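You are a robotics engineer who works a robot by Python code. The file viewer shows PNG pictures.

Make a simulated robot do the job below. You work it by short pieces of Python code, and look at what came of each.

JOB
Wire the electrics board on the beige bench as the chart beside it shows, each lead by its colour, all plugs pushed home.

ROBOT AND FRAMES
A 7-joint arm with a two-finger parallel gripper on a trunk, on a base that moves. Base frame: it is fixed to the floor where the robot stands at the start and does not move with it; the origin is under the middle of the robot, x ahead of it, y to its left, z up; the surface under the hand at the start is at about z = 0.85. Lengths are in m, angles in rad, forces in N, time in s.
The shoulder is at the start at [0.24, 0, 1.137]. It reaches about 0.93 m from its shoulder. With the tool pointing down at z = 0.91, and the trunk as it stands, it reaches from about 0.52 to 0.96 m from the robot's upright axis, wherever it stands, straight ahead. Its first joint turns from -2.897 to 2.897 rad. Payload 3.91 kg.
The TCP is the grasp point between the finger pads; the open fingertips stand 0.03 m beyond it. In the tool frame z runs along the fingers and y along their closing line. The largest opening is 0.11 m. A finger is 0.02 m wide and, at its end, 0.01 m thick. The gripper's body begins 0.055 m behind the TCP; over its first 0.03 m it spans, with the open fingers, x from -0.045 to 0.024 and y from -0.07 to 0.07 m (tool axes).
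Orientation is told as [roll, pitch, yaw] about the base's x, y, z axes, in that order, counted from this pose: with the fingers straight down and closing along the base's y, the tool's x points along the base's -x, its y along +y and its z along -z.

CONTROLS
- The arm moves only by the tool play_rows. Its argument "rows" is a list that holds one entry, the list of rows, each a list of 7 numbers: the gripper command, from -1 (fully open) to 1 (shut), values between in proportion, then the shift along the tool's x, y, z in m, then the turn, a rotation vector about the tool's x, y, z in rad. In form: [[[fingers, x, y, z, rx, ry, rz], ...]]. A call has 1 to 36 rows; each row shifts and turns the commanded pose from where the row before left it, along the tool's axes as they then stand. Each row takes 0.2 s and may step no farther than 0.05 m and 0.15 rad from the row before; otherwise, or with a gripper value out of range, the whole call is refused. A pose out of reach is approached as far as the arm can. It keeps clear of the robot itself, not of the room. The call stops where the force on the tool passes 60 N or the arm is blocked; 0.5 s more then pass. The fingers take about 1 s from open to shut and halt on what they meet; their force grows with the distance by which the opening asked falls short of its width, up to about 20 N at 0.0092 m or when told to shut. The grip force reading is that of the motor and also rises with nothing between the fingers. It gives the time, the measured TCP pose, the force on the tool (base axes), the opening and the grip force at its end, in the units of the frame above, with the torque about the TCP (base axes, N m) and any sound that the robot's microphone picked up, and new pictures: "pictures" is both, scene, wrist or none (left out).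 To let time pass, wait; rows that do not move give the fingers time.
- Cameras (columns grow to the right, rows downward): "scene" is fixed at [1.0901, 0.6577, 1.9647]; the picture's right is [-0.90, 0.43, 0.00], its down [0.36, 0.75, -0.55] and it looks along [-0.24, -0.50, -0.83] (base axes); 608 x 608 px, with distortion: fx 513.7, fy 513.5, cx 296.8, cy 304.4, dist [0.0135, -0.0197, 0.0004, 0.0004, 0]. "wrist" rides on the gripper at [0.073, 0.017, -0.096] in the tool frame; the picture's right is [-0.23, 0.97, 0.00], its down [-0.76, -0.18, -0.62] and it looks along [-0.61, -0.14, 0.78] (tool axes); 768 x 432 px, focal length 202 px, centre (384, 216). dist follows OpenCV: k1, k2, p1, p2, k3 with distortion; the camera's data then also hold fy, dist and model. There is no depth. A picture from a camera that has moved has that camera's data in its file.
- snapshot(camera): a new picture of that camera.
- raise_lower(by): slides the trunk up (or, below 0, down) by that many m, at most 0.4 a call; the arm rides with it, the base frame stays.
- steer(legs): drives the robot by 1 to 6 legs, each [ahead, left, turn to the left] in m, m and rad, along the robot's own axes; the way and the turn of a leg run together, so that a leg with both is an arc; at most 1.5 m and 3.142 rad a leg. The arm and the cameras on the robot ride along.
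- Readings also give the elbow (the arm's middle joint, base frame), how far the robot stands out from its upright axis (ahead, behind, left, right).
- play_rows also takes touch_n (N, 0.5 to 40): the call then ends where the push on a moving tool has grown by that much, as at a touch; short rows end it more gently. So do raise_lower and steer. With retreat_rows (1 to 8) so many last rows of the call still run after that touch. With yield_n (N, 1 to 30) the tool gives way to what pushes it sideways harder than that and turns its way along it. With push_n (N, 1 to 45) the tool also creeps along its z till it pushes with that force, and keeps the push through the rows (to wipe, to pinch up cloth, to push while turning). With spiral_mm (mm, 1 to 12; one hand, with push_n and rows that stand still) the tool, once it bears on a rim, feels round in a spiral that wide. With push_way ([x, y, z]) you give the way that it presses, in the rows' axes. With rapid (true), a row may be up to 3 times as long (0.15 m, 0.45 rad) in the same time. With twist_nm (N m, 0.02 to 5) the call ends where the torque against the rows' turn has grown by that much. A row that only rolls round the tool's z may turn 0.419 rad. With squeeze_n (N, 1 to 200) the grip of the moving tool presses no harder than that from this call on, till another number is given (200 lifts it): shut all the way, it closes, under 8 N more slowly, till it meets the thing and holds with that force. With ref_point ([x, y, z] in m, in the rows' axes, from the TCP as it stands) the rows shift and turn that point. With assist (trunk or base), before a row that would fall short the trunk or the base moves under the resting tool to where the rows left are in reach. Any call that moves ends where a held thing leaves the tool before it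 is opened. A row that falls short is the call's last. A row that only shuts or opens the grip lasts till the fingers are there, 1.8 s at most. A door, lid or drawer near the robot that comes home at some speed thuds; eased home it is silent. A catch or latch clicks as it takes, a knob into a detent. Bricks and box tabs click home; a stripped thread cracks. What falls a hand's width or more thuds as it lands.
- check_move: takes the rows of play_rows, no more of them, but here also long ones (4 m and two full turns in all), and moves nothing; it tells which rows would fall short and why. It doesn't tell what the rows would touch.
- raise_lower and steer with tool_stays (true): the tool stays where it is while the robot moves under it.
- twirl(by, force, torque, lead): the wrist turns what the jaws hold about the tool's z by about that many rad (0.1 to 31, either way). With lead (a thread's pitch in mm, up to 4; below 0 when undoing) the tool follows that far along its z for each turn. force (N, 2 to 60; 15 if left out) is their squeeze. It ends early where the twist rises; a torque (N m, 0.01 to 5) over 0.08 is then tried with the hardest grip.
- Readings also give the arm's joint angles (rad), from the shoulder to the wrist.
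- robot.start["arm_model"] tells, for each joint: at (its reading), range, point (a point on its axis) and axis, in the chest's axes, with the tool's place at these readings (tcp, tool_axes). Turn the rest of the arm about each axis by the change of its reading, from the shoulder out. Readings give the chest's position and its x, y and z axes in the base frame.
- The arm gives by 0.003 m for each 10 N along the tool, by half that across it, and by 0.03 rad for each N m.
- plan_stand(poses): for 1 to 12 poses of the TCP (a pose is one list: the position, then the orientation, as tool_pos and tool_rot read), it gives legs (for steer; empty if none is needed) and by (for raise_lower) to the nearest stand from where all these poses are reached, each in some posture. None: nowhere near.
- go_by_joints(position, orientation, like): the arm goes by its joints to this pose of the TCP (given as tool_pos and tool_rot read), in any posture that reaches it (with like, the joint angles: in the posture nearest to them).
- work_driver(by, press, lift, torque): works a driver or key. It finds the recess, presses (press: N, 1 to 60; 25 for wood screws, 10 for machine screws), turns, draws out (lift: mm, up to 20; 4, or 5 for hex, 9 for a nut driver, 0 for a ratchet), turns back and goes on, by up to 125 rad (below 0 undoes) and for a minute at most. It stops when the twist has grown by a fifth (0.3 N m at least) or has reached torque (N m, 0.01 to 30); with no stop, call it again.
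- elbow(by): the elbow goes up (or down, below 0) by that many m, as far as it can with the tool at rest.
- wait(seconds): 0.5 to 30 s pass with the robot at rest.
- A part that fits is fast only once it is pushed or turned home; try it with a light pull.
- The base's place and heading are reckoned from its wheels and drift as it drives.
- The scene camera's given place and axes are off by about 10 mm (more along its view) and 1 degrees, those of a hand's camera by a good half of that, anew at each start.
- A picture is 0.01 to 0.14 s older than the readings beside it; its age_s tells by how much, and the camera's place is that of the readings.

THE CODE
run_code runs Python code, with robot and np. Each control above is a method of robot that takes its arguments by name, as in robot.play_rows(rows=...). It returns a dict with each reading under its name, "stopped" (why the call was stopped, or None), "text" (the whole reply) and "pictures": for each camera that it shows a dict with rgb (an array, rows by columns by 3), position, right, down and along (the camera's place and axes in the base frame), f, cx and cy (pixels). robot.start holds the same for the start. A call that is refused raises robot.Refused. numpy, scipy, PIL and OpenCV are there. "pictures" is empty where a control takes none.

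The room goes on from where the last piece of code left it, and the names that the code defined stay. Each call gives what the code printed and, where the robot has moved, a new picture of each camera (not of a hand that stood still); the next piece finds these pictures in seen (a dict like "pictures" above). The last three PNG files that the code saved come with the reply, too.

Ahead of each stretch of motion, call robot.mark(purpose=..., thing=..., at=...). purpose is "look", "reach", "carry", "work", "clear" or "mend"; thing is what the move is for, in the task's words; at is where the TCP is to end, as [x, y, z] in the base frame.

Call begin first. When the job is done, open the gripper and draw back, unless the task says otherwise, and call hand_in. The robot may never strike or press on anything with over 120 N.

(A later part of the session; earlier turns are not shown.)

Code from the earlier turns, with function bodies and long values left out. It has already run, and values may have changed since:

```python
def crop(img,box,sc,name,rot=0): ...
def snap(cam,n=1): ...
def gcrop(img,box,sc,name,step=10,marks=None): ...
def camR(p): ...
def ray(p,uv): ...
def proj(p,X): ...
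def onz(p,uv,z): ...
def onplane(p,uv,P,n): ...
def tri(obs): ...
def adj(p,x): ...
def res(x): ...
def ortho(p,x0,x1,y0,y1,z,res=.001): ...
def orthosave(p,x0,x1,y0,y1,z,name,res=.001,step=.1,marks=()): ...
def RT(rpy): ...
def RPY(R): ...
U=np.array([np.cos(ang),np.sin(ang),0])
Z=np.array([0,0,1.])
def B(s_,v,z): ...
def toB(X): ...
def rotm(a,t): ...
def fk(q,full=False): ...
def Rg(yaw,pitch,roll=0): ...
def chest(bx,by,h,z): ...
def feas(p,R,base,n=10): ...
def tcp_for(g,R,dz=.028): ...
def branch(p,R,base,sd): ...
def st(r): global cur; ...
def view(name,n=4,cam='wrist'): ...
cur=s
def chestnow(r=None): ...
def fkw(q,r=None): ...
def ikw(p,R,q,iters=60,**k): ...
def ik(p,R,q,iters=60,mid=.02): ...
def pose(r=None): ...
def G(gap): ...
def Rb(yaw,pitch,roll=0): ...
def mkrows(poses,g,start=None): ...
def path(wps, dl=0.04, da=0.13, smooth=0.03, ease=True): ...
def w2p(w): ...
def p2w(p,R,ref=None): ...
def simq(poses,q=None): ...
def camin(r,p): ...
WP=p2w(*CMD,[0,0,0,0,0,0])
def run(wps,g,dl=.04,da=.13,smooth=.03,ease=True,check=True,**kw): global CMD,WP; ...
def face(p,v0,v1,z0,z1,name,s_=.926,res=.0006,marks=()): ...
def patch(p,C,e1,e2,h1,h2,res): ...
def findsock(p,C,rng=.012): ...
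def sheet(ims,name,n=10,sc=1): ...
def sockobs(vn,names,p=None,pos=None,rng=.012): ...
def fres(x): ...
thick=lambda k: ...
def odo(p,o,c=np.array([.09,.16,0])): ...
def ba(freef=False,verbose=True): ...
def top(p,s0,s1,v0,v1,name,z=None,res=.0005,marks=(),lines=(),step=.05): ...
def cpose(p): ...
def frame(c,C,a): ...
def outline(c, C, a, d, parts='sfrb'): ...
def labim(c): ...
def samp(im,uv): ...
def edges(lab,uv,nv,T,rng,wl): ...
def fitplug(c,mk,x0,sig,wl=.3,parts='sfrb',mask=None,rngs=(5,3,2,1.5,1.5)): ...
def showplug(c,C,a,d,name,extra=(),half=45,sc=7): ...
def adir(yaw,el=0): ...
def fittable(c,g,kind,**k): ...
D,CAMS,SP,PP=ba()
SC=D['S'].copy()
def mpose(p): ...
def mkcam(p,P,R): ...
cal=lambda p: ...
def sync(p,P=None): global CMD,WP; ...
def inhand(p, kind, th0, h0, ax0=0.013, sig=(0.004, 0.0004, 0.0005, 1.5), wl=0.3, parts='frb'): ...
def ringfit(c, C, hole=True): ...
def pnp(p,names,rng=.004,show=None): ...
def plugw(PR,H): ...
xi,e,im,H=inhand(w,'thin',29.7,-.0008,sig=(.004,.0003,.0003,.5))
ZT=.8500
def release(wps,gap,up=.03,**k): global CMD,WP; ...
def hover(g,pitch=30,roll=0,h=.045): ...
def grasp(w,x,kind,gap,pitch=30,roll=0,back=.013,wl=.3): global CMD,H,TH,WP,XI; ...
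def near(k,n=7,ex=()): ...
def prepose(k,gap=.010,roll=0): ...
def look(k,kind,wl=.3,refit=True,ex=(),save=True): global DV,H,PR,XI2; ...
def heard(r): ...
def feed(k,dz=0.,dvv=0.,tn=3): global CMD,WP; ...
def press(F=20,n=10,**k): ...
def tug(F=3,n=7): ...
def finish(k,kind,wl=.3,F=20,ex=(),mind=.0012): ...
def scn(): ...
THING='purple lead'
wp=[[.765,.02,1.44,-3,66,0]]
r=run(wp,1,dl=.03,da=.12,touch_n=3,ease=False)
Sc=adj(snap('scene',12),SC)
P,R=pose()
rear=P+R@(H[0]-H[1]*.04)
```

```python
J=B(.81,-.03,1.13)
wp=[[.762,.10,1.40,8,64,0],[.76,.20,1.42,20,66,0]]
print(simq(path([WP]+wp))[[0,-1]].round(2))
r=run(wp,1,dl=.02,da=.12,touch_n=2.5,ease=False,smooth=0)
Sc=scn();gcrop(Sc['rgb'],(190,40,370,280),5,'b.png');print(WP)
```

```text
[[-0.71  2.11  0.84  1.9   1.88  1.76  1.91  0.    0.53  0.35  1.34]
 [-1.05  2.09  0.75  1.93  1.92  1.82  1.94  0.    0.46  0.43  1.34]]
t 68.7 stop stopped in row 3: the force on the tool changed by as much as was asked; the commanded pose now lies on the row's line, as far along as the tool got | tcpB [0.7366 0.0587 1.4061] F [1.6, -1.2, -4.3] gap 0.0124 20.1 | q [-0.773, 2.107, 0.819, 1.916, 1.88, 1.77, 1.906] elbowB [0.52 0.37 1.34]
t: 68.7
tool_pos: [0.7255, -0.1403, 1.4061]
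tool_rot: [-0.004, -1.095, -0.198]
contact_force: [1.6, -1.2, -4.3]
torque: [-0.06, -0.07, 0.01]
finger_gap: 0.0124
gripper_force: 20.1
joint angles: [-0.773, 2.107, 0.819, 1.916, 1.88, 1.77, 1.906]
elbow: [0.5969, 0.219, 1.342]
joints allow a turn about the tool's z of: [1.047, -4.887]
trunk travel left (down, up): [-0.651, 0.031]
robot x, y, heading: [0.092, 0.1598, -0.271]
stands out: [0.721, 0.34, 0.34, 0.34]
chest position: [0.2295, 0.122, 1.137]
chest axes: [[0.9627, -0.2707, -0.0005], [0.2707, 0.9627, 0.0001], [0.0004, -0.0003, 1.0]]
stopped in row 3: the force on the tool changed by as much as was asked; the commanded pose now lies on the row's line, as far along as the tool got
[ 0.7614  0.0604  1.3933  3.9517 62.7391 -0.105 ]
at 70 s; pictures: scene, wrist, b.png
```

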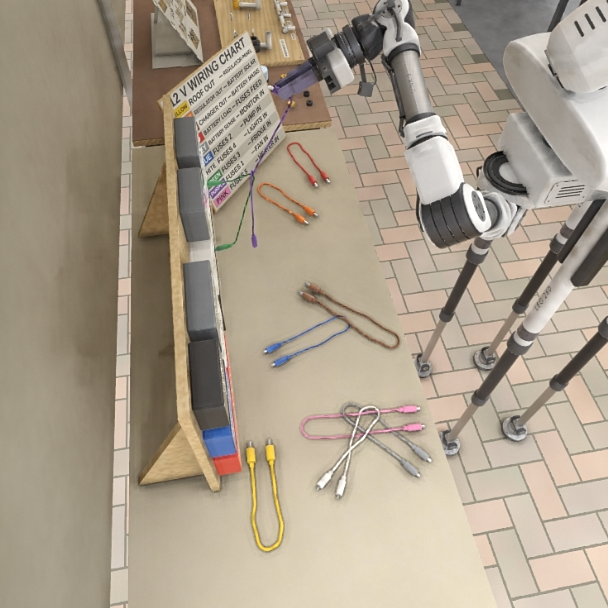

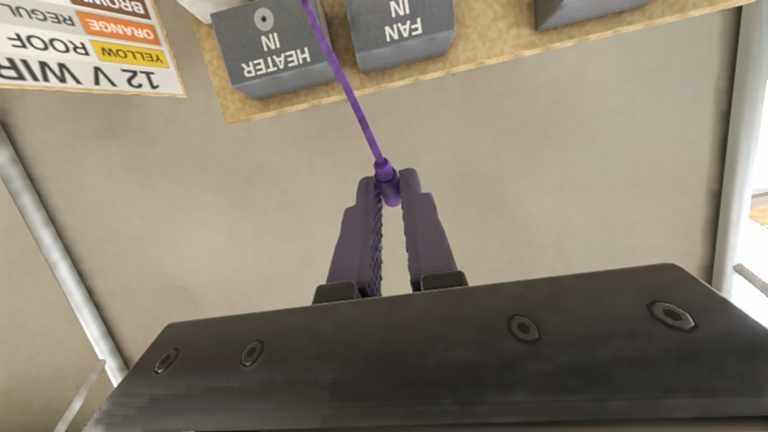

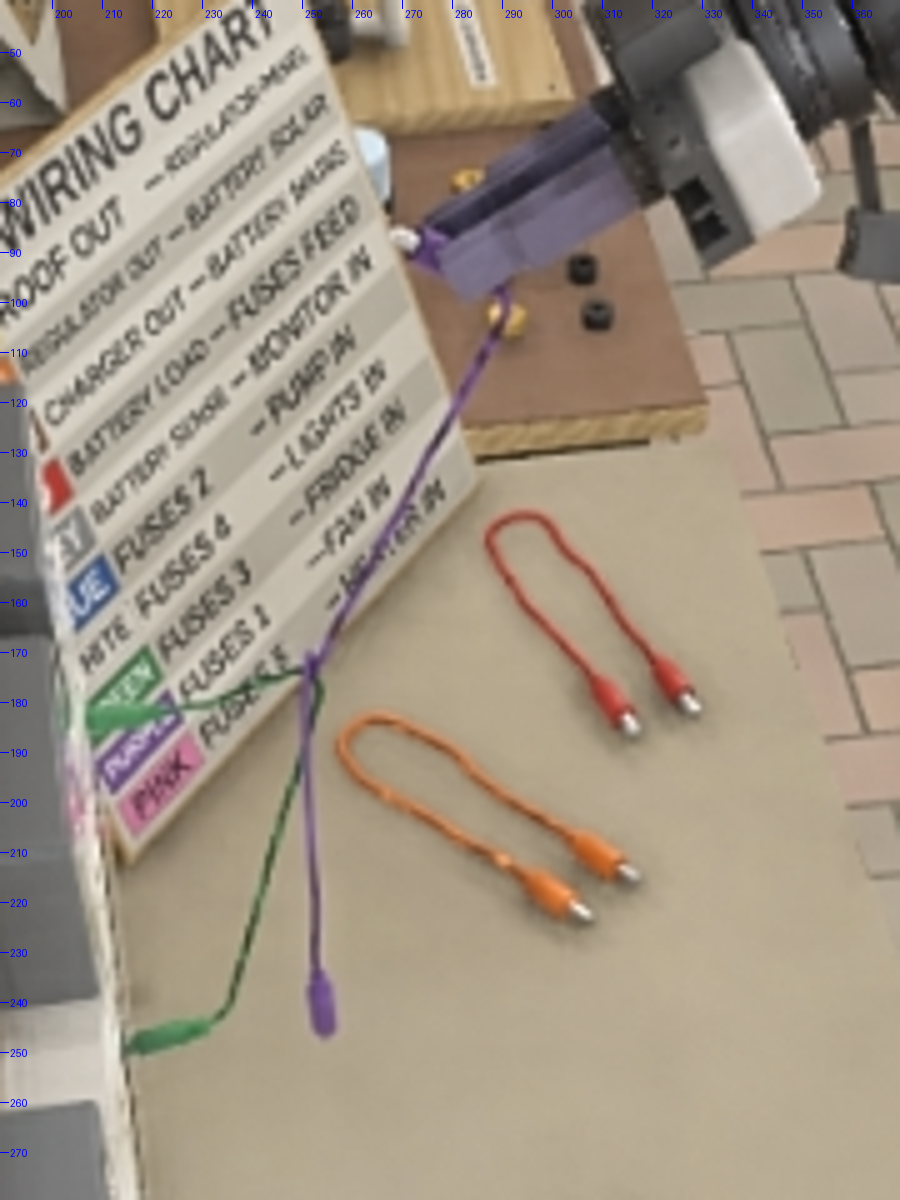

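```python
FRr=toB(SP['FRIDGE']-U*.04);F3r=toB(SP['F3']-U*.04)
def rearof(wp):
    P,R=w2p(wp);return toB(P+R@(H[0]-H[1]*.04))
wp=[[.765,.11,1.335,15,58,0],[.77,.21,1.22,45,48,0],[.78,.275,1.07,75,38,0],[.785,.275,.94,92,30,0]]
for a in [WP]+wp:print(np.linalg.norm(rearof(a)-FRr).round(3),np.linalg.norm(rearof(a)-F3r).round(3))
Q=simq(path([WP]+wp));print(Q[::4].round(2))
robot.mark(purpose='mend',thing=THING,at=list(w2p(wp[-1])[0]))
r=run(wp,1,dl=.025,da=.1)
Sc=scn();gcrop(Sc['rgb'],(190,150,370,370),5,'b.png')
```

```text
0.408 0.496
0.384 0.45
0.375 0.384
0.38 0.318
0.388 0.272
[[-0.8   2.1   0.84  1.95  1.88  1.79  1.86  0.    0.52  0.37  1.34]
 [-0.91  2.07  1.05  2.04  1.81  1.93  1.51  0.    0.5   0.4   1.33]
 [-0.93  2.03  1.36  1.99  1.73  1.95  1.11  0.    0.51  0.41  1.3 ]
 [-0.87  1.88  1.66  1.86  1.68  1.85  0.73  0.    0.54  0.42  1.24]]
t 75.2 stop None | tcpB [0.7848 0.2625 0.9652] F [0.7, -1.0, -0.3] gap 0.0124 20.5 | q [-0.846, 1.812, 1.749, 1.808, 1.677, 1.777, 0.616] elbowB [0.54 0.42 1.22]
err mm [-0.7  1.5  1. ] mrad [ 4. -1. -4.]
at 76 s; pictures: scene, wrist, b.png
```

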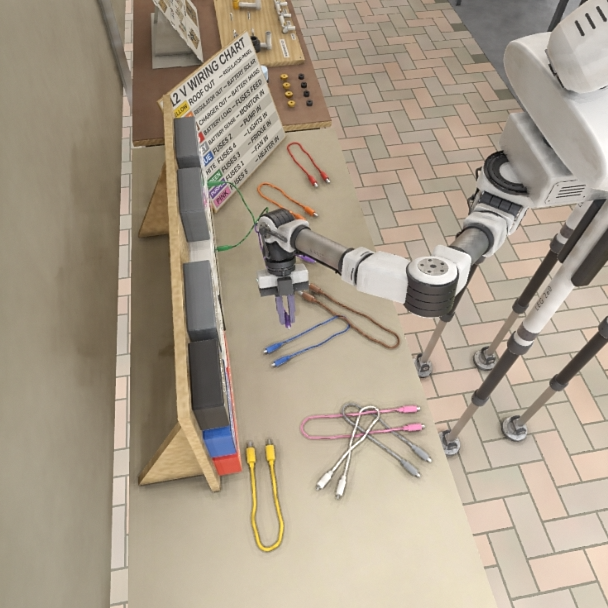

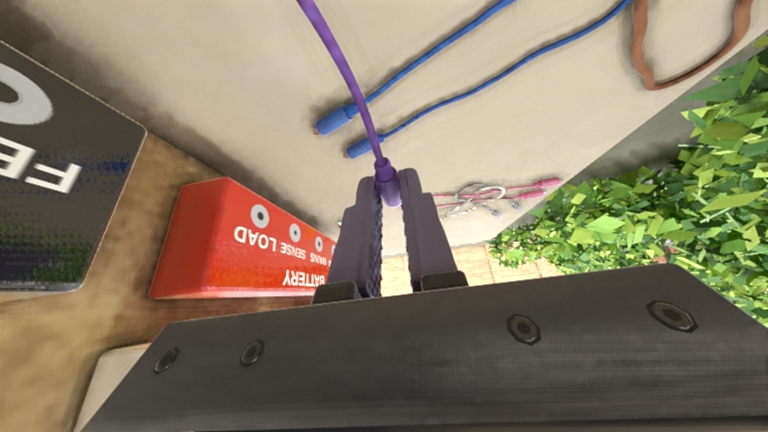

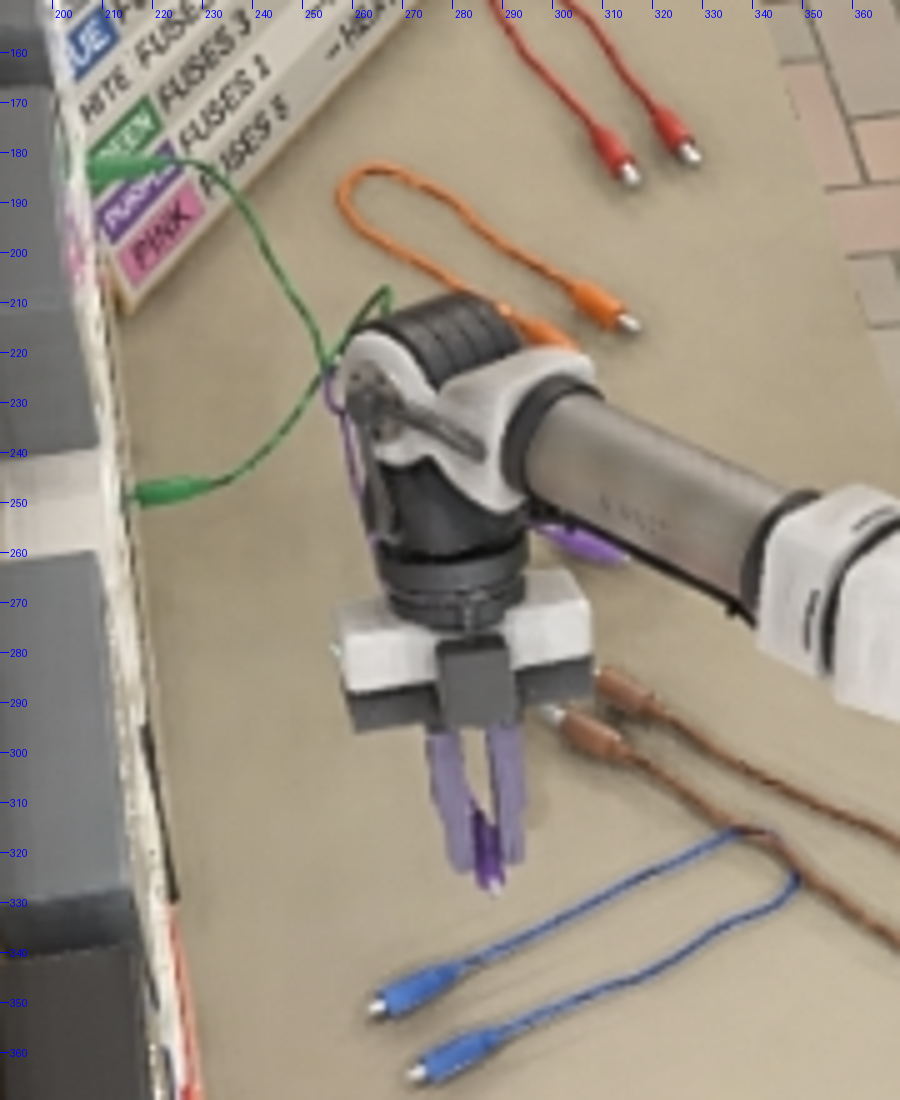

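```python
wp=[[.775,.43,.945,94,30,0]]
robot.mark(purpose='mend',thing=THING,at=list(w2p(wp[-1])[0]))
r=run(wp,1,dl=.02,da=.1,touch_n=4,ease=False,smooth=0)
Sc=scn();gcrop(Sc['rgb'],(190,160,350,380),5,'b.png')
```

```text
t 81.5 stop stopped in row 7: the force on the tool changed by as much as was asked; the commanded pose now lies on the row's line, as far along as the tool got | tcpB [0.7766 0.387  0.9725] F [-0.4, -2.8, -1.1] gap 0.0124 19.4 | q [-1.08, 1.848, 1.77, 1.789, 1.73, 1.679, 0.827] elbowB [0.48 0.47 1.23]
t: 81.5
tool_pos: [0.8518, 0.1654, 0.9725]
tool_rot: [0.001, -0.529, 1.363]
contact_force: [-0.4, -2.8, -1.1]
torque: [-0.11, -0.02, -0.02]
finger_gap: 0.0124
gripper_force: 19.4
joint angles: [-1.08, 1.848, 1.77, 1.789, 1.73, 1.679, 0.827]
elbow: [0.5886, 0.324, 1.2283]
joints allow a turn about the tool's z of: [2.094, -3.84]
trunk travel left (down, up): [-0.652, 0.03]
robot x, y, heading: [0.092, 0.1598, -0.271]
stands out: [0.789, 0.34, 0.368, 0.34]
chest position: [0.2291, 0.1222, 1.1376]
chest axes: [[0.9627, -0.2706, 0.0], [0.2706, 0.9627, 0.0001], [-0.0001, -0.0001, 1.0]]
stopped in row 7: the force on the tool changed by as much as was asked; the commanded pose now lies on the row's line, as far along as the tool got
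at 82 s; pictures: scene, wrist, b.png
```

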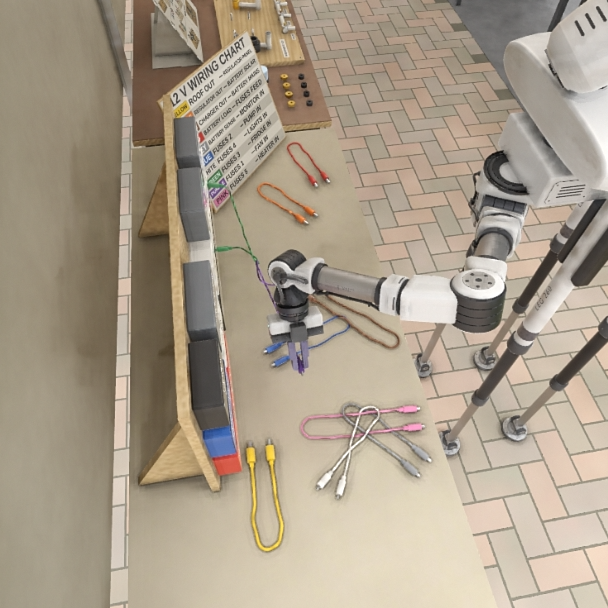

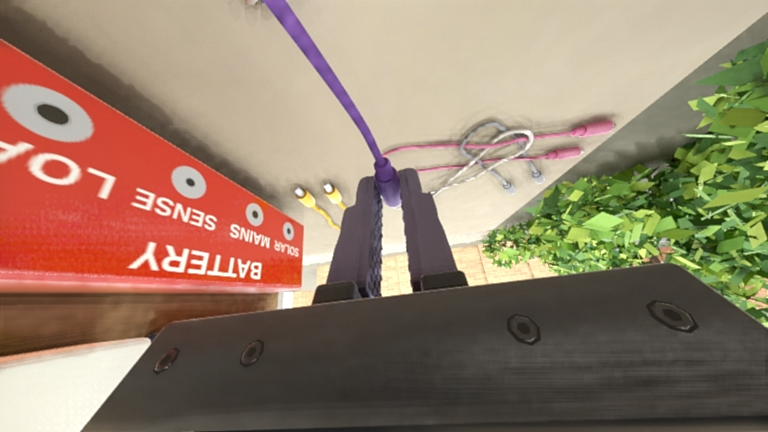

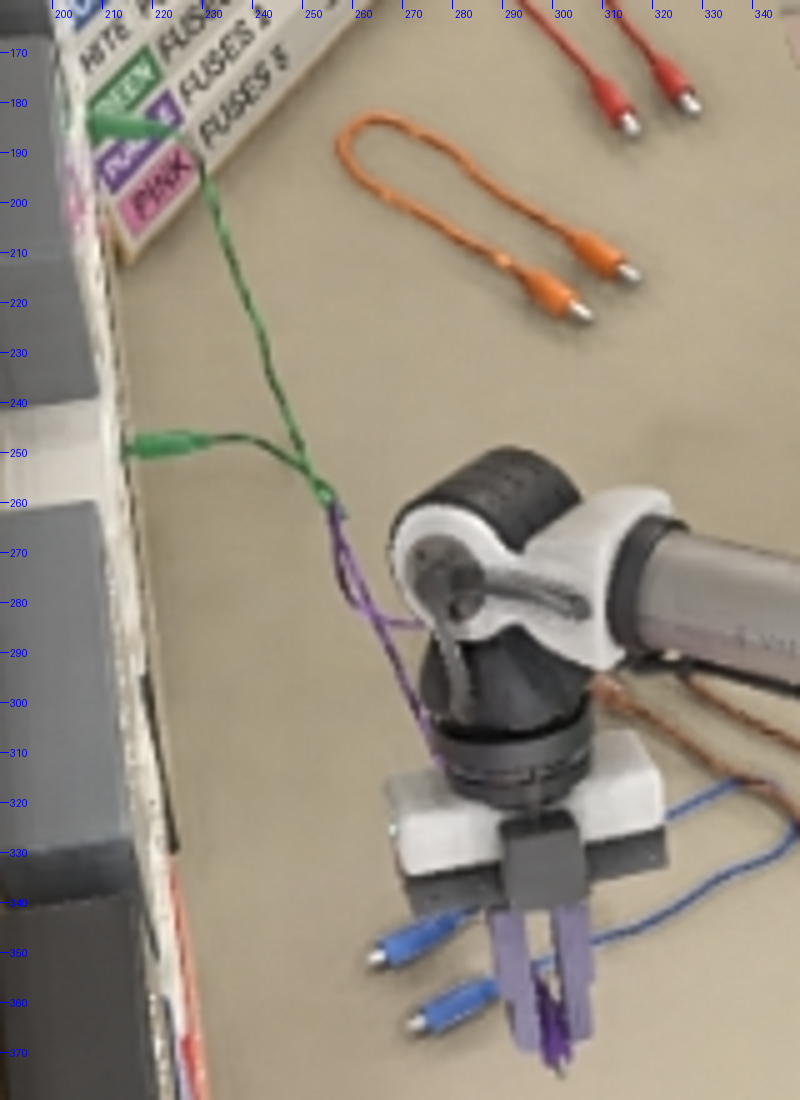

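```python
Sc=adj(snap('scene',10),SC);gcrop(Sc['rgb'],(235,240,280,295),18,'a.png',5)
w=view('w31');XI2,e,im,H2=inhand(w,'thin',XI[3],XI[1],XI[0],sig=(.003,.0002,.0003,2));print(XI2-XI,e);sheet([im],'b.png')
P,R=pose();rear=P+R@(H[0]-H[1]*.04);Fr=SP['FRIDGE']-U*.055
J,e=tri([(Sc,(256,260))]+[(dict(position=rear,right=np.cross((Fr-rear)/np.linalg.norm(Fr-rear),Z)/np.linalg.norm(np.cross((Fr-rear)/np.linalg.norm(Fr-rear),Z)),down=np.cross((Fr-rear)/np.linalg.norm(Fr-rear),np.cross((Fr-rear)/np.linalg.norm(Fr-rear),Z)),along=(Fr-rear)/np.linalg.norm(Fr-rear),f=1,cx=0,cy=0),(0,0))])
print(toB(J),e,np.linalg.norm(J-rear),np.linalg.norm(J-Fr),np.linalg.norm(J-SP['F3']+U*.04))
```

```text
[-0.0002 -0.0001 -0.     -0.2071] 0.4004729234889644
[0.832  0.1245 0.9942] [0.0036605616248727157, 0.0036605616248729924] 0.2616335447298618 0.24254059059494817 0.1615890138673217
at 82 s; pictures: a.png, b.png
```

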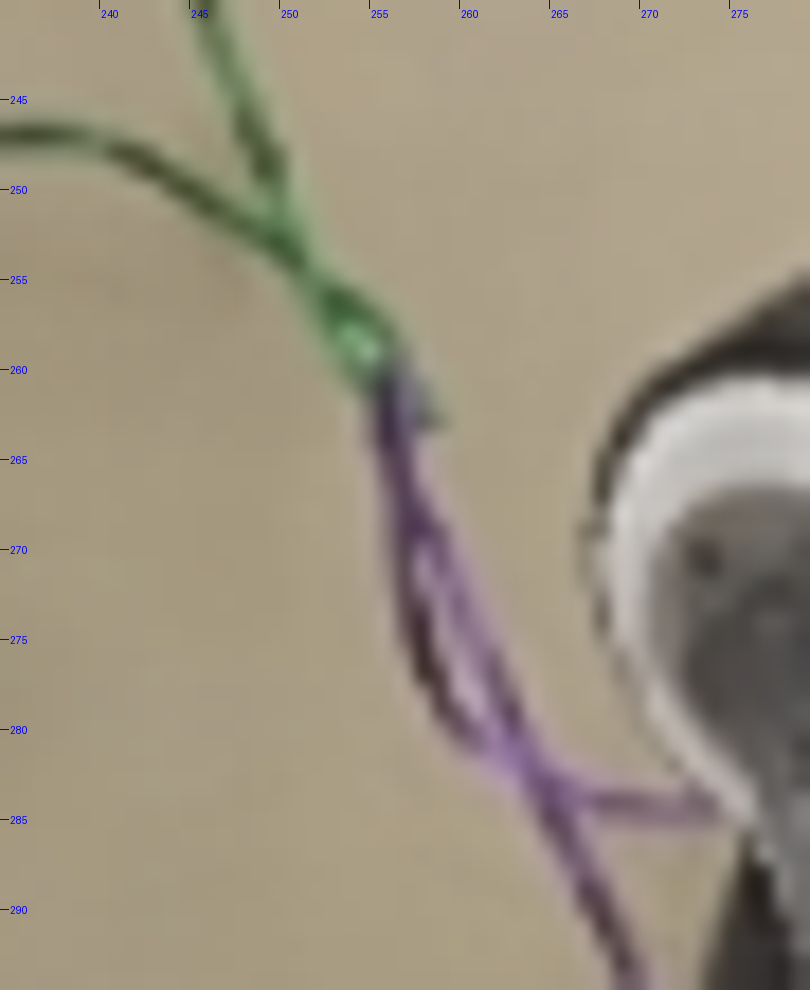

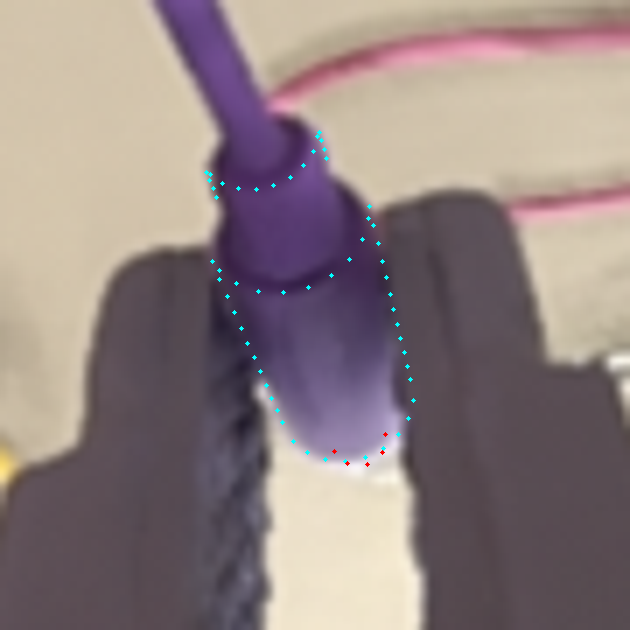

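```python
wp=[[.81,.27,.915,92,TH,0],[.83,.21,.885,90,TH,0],[.83,.205,ZT+.0085,90,TH,0]]
robot.mark(purpose='mend',thing=THING,at=list(w2p(wp[-1])[0]))
r=run(wp,1,dl=.025,da=.1,smooth=.015)
Sc=scn();top(Sc,.55,.96,-.2,.35,'a.png',res=.0005)
```

```text
t 84.0 stop None | tcpB [0.8315 0.1916 0.8813] F [-0.2, 0.0, 0.0] gap 0.0124 20.1 | q [-0.597, 1.674, 1.869, 1.581, 1.758, 1.705, 0.586] elbowB [0.6  0.35 1.16]
err mm [ 1.5  0.5 -1.5] mrad [-1. -0.  1.]
at 84 s; pictures: scene, wrist, a.png
```

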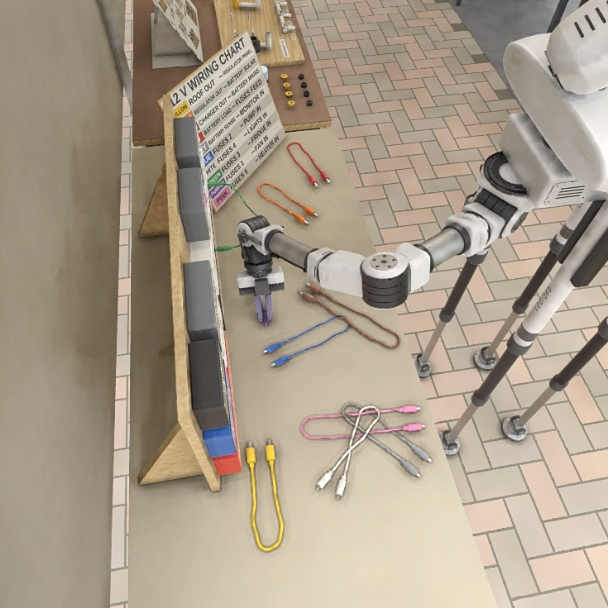

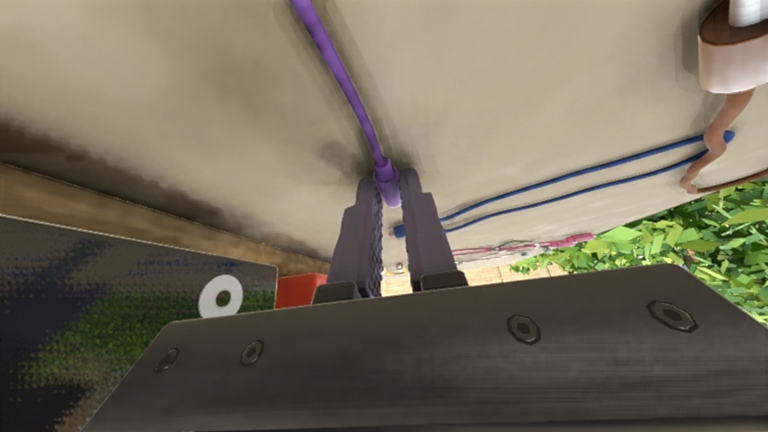

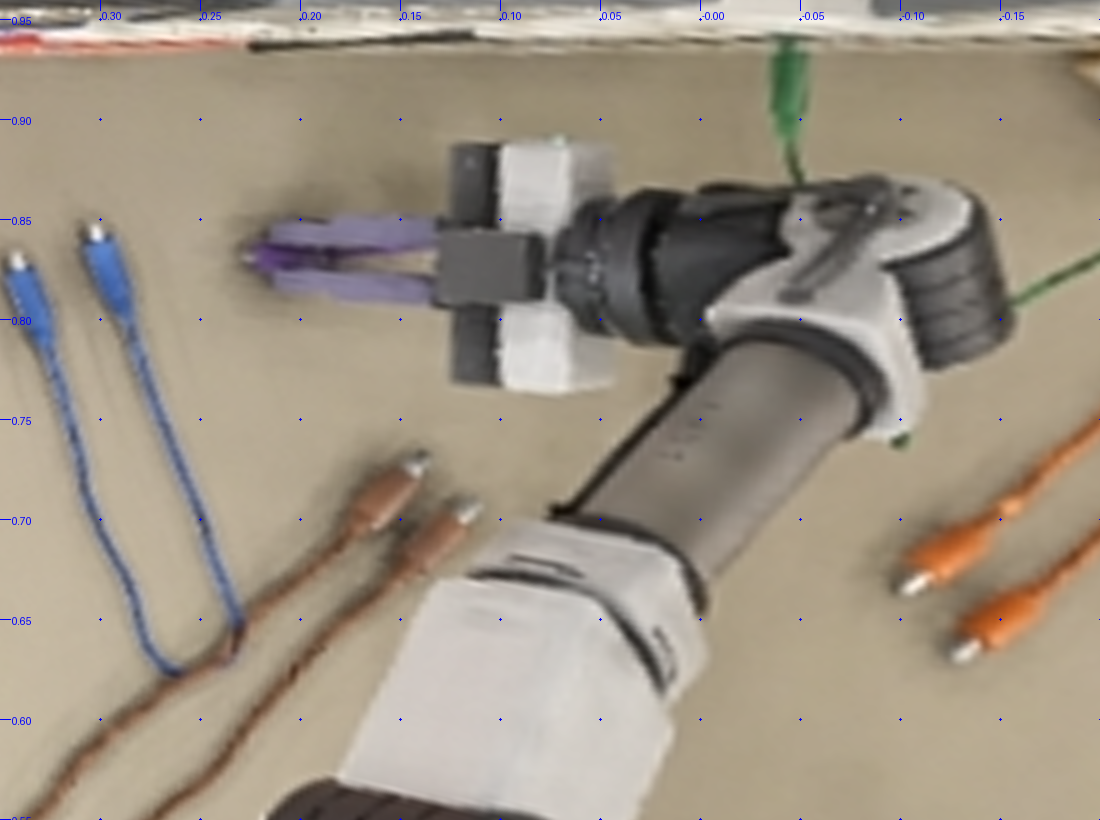

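```python
tg=[.69,.03,.96,125,28,0]
robot.mark(purpose='mend',thing=THING,at=list(w2p(tg)[0]))
r=release([[.79,.14,.95,100,30,0],tg],.028)
w=view('w32');c=cal(w)
Sc=scn();top(Sc,.55,.96,-.2,.35,'a.png',res=.0005);top(c,.55,.8,-.1,.2,'b.png',res=.0003,step=.02)
```

```text
t 86.8 stop None | tcpB [0.697  0.02   0.9836] F [0.4, -0.7, -0.6] gap 0.0288 0.1 | q [-0.375, 1.862, 1.751, 1.726, 1.147, 1.815, -0.342] elbowB [0.62 0.28 1.23]
err mm [-0.5  0.8 -1.1]
at 87 s; pictures: scene, wrist, a.png, b.png
```

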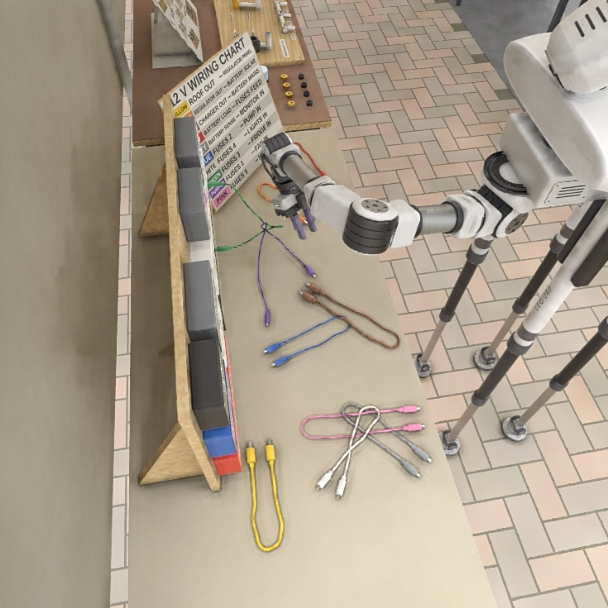

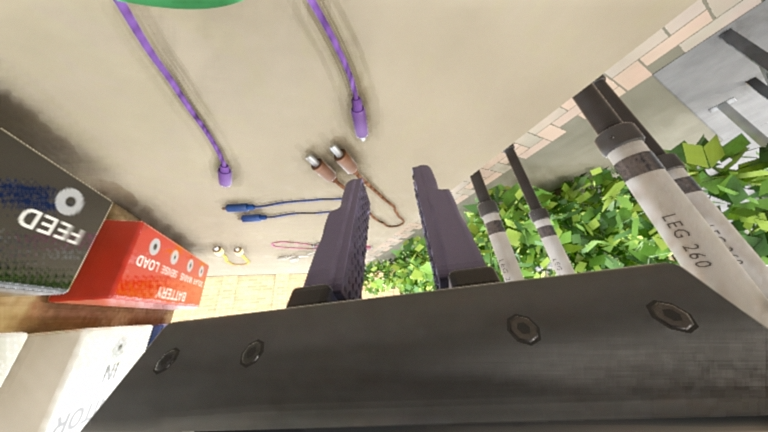

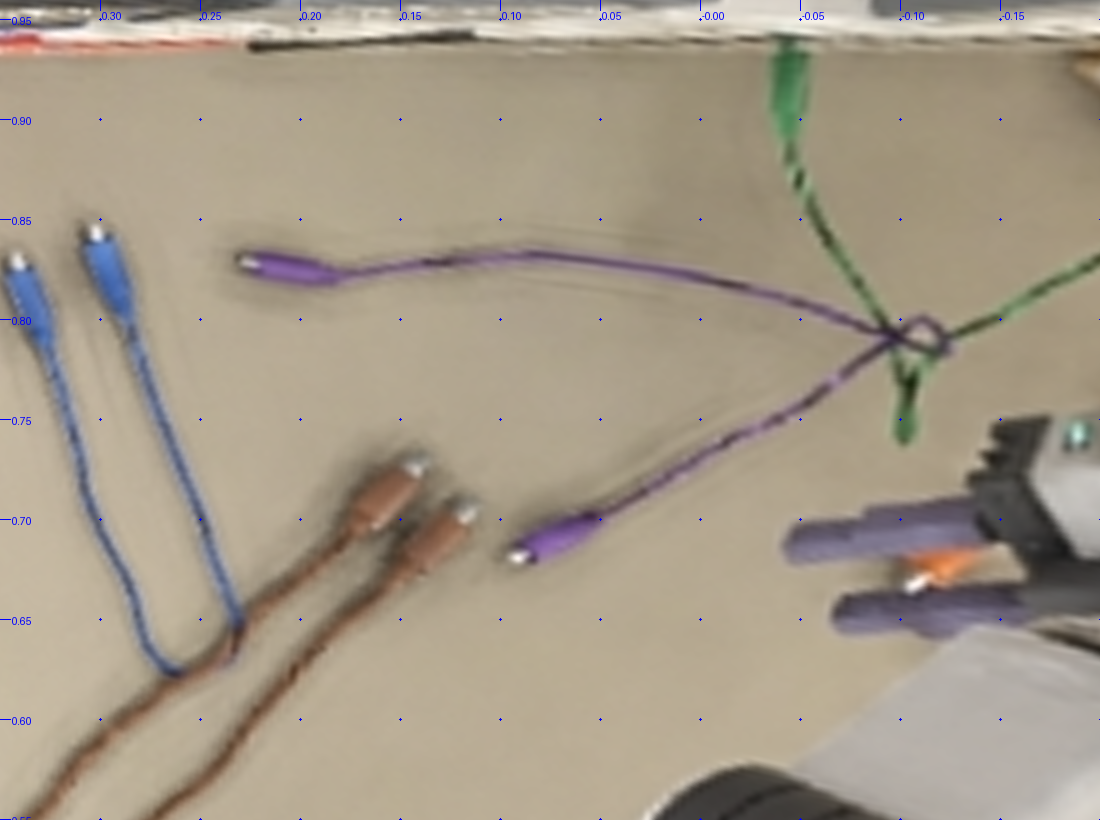

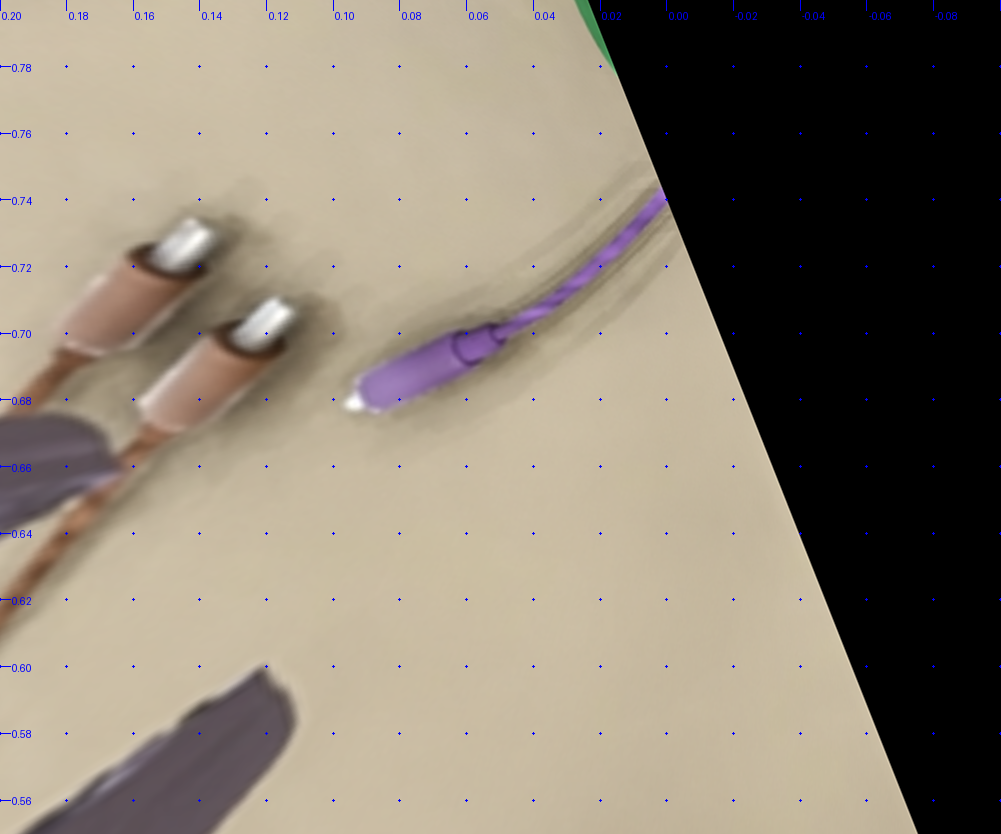

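```python
Sc=adj(snap('scene',12),SC);gcrop(Sc['rgb'],(243,207,293,247),24,'a.png',5)
print(toB(c['position']))
for uv in[(264,226),(282,226),(273,227)]:print(uv,[toB(onz(Sc,uv,z)).round(3).tolist() for z in(.86,.9,.95,1.0)])
for uv in[(180,3),(125,0),(240,0)]:
    o,d=ray(c,uv);print(uv,[(toB(o+d*t).round(3).tolist(),proj(Sc,o+d*t).round(0).tolist()) for t in(.03,.05,.08)])
x,e,im=fittable(c,(.6835,.086,115),'thin');print(x,e);sheet([im],'b.png')
```

```text
[ 0.7402 -0.0616  1.0248]
(264, 226) [[0.792, -0.107, 0.86], [0.795, -0.07, 0.9], [0.798, -0.023, 0.95], [0.802, 0.023, 1.0]]
(282, 226) [[0.74, -0.099, 0.86], [0.745, -0.062, 0.9], [0.751, -0.015, 0.95], [0.757, 0.031, 1.0]]
(273, 227) [[0.766, -0.099, 0.86], [0.77, -0.062, 0.9], [0.775, -0.016, 0.95], [0.78, 0.031, 1.0]]
(180, 3) [([0.75, -0.048, 1.0], [280.0, 204.0]), ([0.757, -0.039, 0.983], [278.0, 211.0]), ([0.767, -0.026, 0.959], [275.0, 222.0])]
(125, 0) [([0.753, -0.048, 1.002], [279.0, 203.0]), ([0.762, -0.039, 0.986], [276.0, 211.0]), ([0.775, -0.025, 0.963], [272.0, 221.0])]
(240, 0) [([0.746, -0.049, 0.998], [281.0, 204.0]), ([0.75, -0.041, 0.98], [281.0, 211.0]), ([0.757, -0.029, 0.954], [279.0, 222.0])]
[  0.683    0.0866 115.4157] 0.2532618709676548
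at 87 s; pictures: a.png, b.png
```

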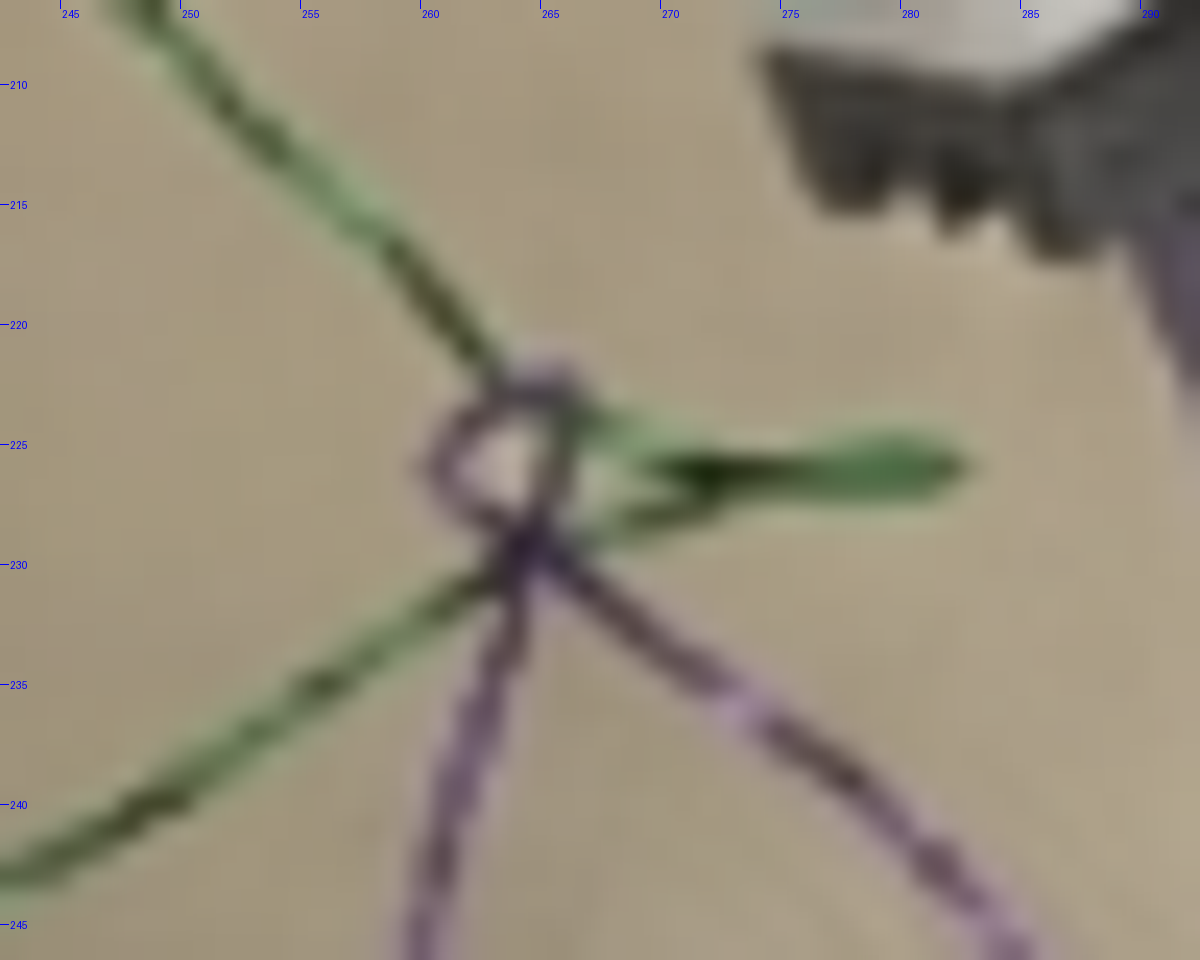

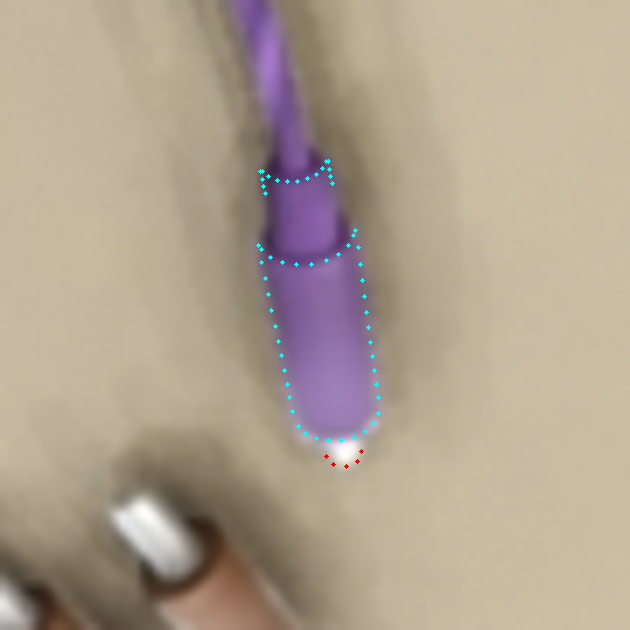

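```python
robot.mark(purpose='mend',thing=THING,at=list(w2p(hover(x,h=.007))[0]))
r=run([hover(x,h=.035)],G(.028))
w=view('w33');x,e,im=fittable(cal(w),x,'thin');print(x,e)
w=grasp(w,x,'thin',.028)
if w is not None and .011<cur['finger_gap']<.014:
    wp=[[.70,.09,.90,112,TH,0],[.74,.20,1.0,95,TH,0],[.77,.28,1.07,85,36,0]]
    print(np.linalg.norm(rearof(wp[-1])-FRr))
    r=run(wp,1,dl=.03,da=.1)
    Sc=scn();gcrop(Sc['rgb'],(190,150,350,350),6,'b.png')
```

```text
t 88.0 stop None | tcpB [0.6963 0.0587 0.9103] F [-0.9, 0.2, -0.4] gap 0.0288 0.2 | q [-0.415, 1.784, 1.871, 1.805, 1.321, 1.751, -0.197] elbowB [0.62 0.29 1.2 ]
err mm [0.  0.1 1.1] mrad [ 2. -0. -2.]
[  0.6839   0.0866 115.0483] 0.2922717471783907
t 91.1 stop stopped in row 13: the force on the tool changed by as much as was asked; the commanded pose now lies on the row's line, as far along as the tool got | tcpB [0.6956 0.06   0.8814] F [0.0, 0.2, -0.7] gap 0.0288 0.0 | q [-0.403, 1.742, 1.915, 1.794, 1.365, 1.714, -0.202] elbowB [0.63 0.29 1.19]
tip height 0.0072 expected 0.0065
t 91.8 stop None | tcpB [0.6956 0.06   0.8814] F [0.1, 0.0, 0.7] gap 0.0123 20.0 | q [-0.403, 1.742, 1.915, 1.794, 1.365, 1.714, -0.202] elbowB [0.63 0.29 1.19]
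inhand [ 0.0135  0.001  -0.     29.9025] 0.38 WP [  0.6897   0.0721   0.8563 115.2655  29.9981  -0.1114]
0.38483057835676904
t 94.6 stop None | tcpB [0.7699 0.263  1.0919] F [-0.8, -2.4, -0.4] gap 0.0123 20.0 | q [-0.897, 2.107, 1.651, 1.857, 1.506, 1.813, 0.785] elbowB [0.51 0.4  1.31]
err mm [ 1.3 -0.6 -0.8] mrad [-1.  2. -9.]
at 95 s; pictures: scene, wrist, a.png, b.png
```

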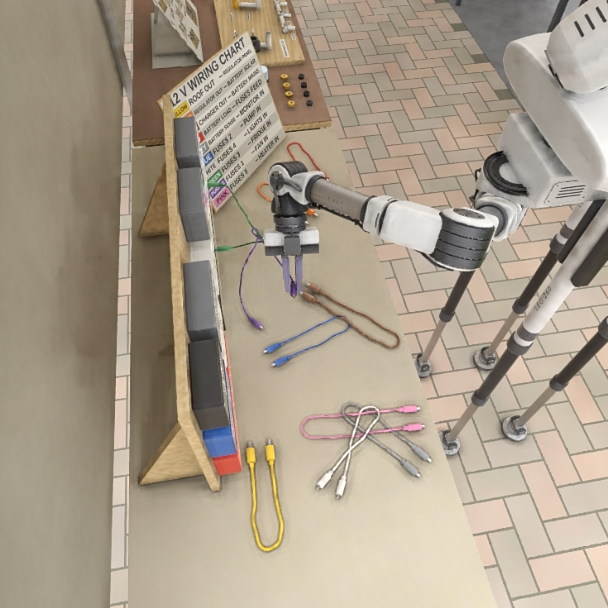

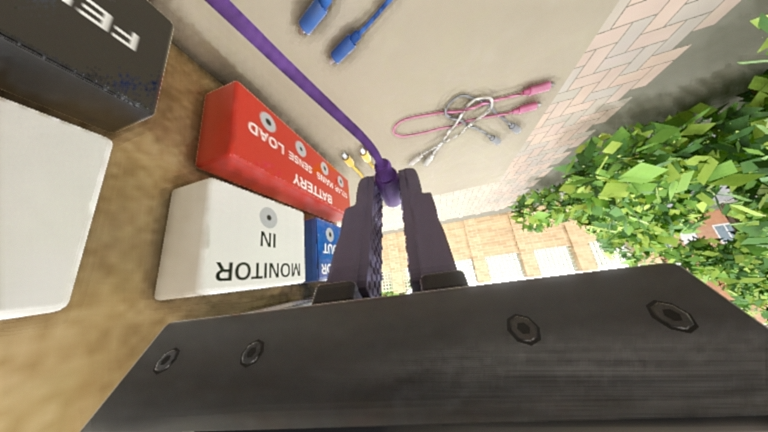

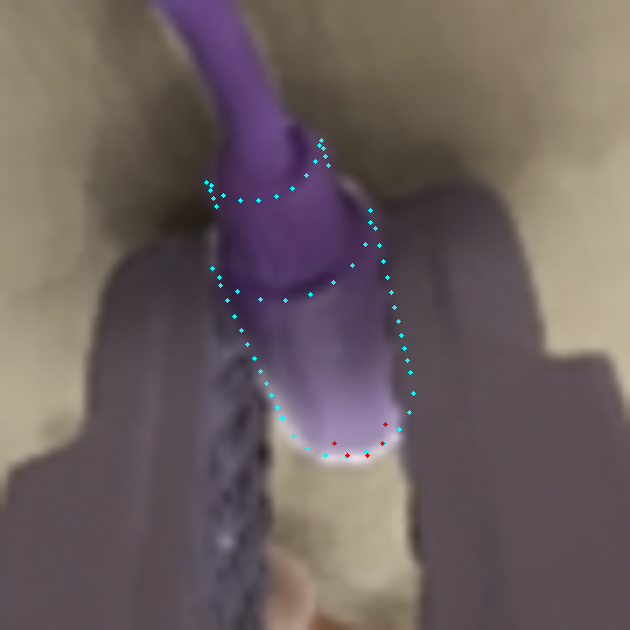

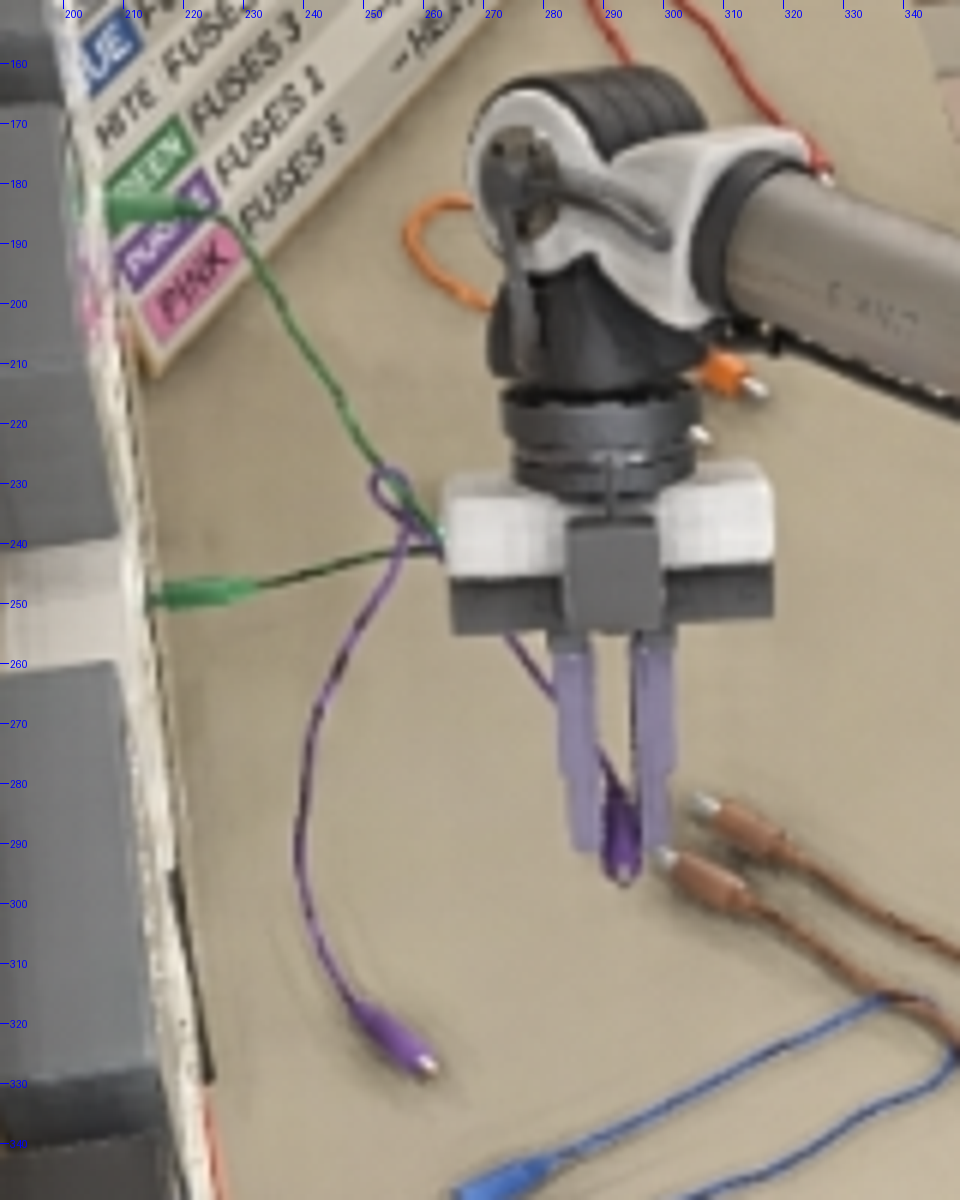

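```python
Sc=adj(snap('scene',12),SC);gcrop(Sc['rgb'],(238,215,278,255),24,'a.png',5)
r=st(robot.wait(seconds=.6));print(toB(r['mean force']))
```

```text
t 95.6 stop None | tcpB [0.7695 0.2634 1.0916] F [0.4, -2.3, -0.9] gap 0.0123 19.9 | q [-0.895, 2.105, 1.651, 1.857, 1.506, 1.813, 0.784] elbowB [0.51 0.4  1.32]
[ 0.6528 -1.9048 -0.52  ]
at 96 s; pictures: scene, wrist, a.png
```

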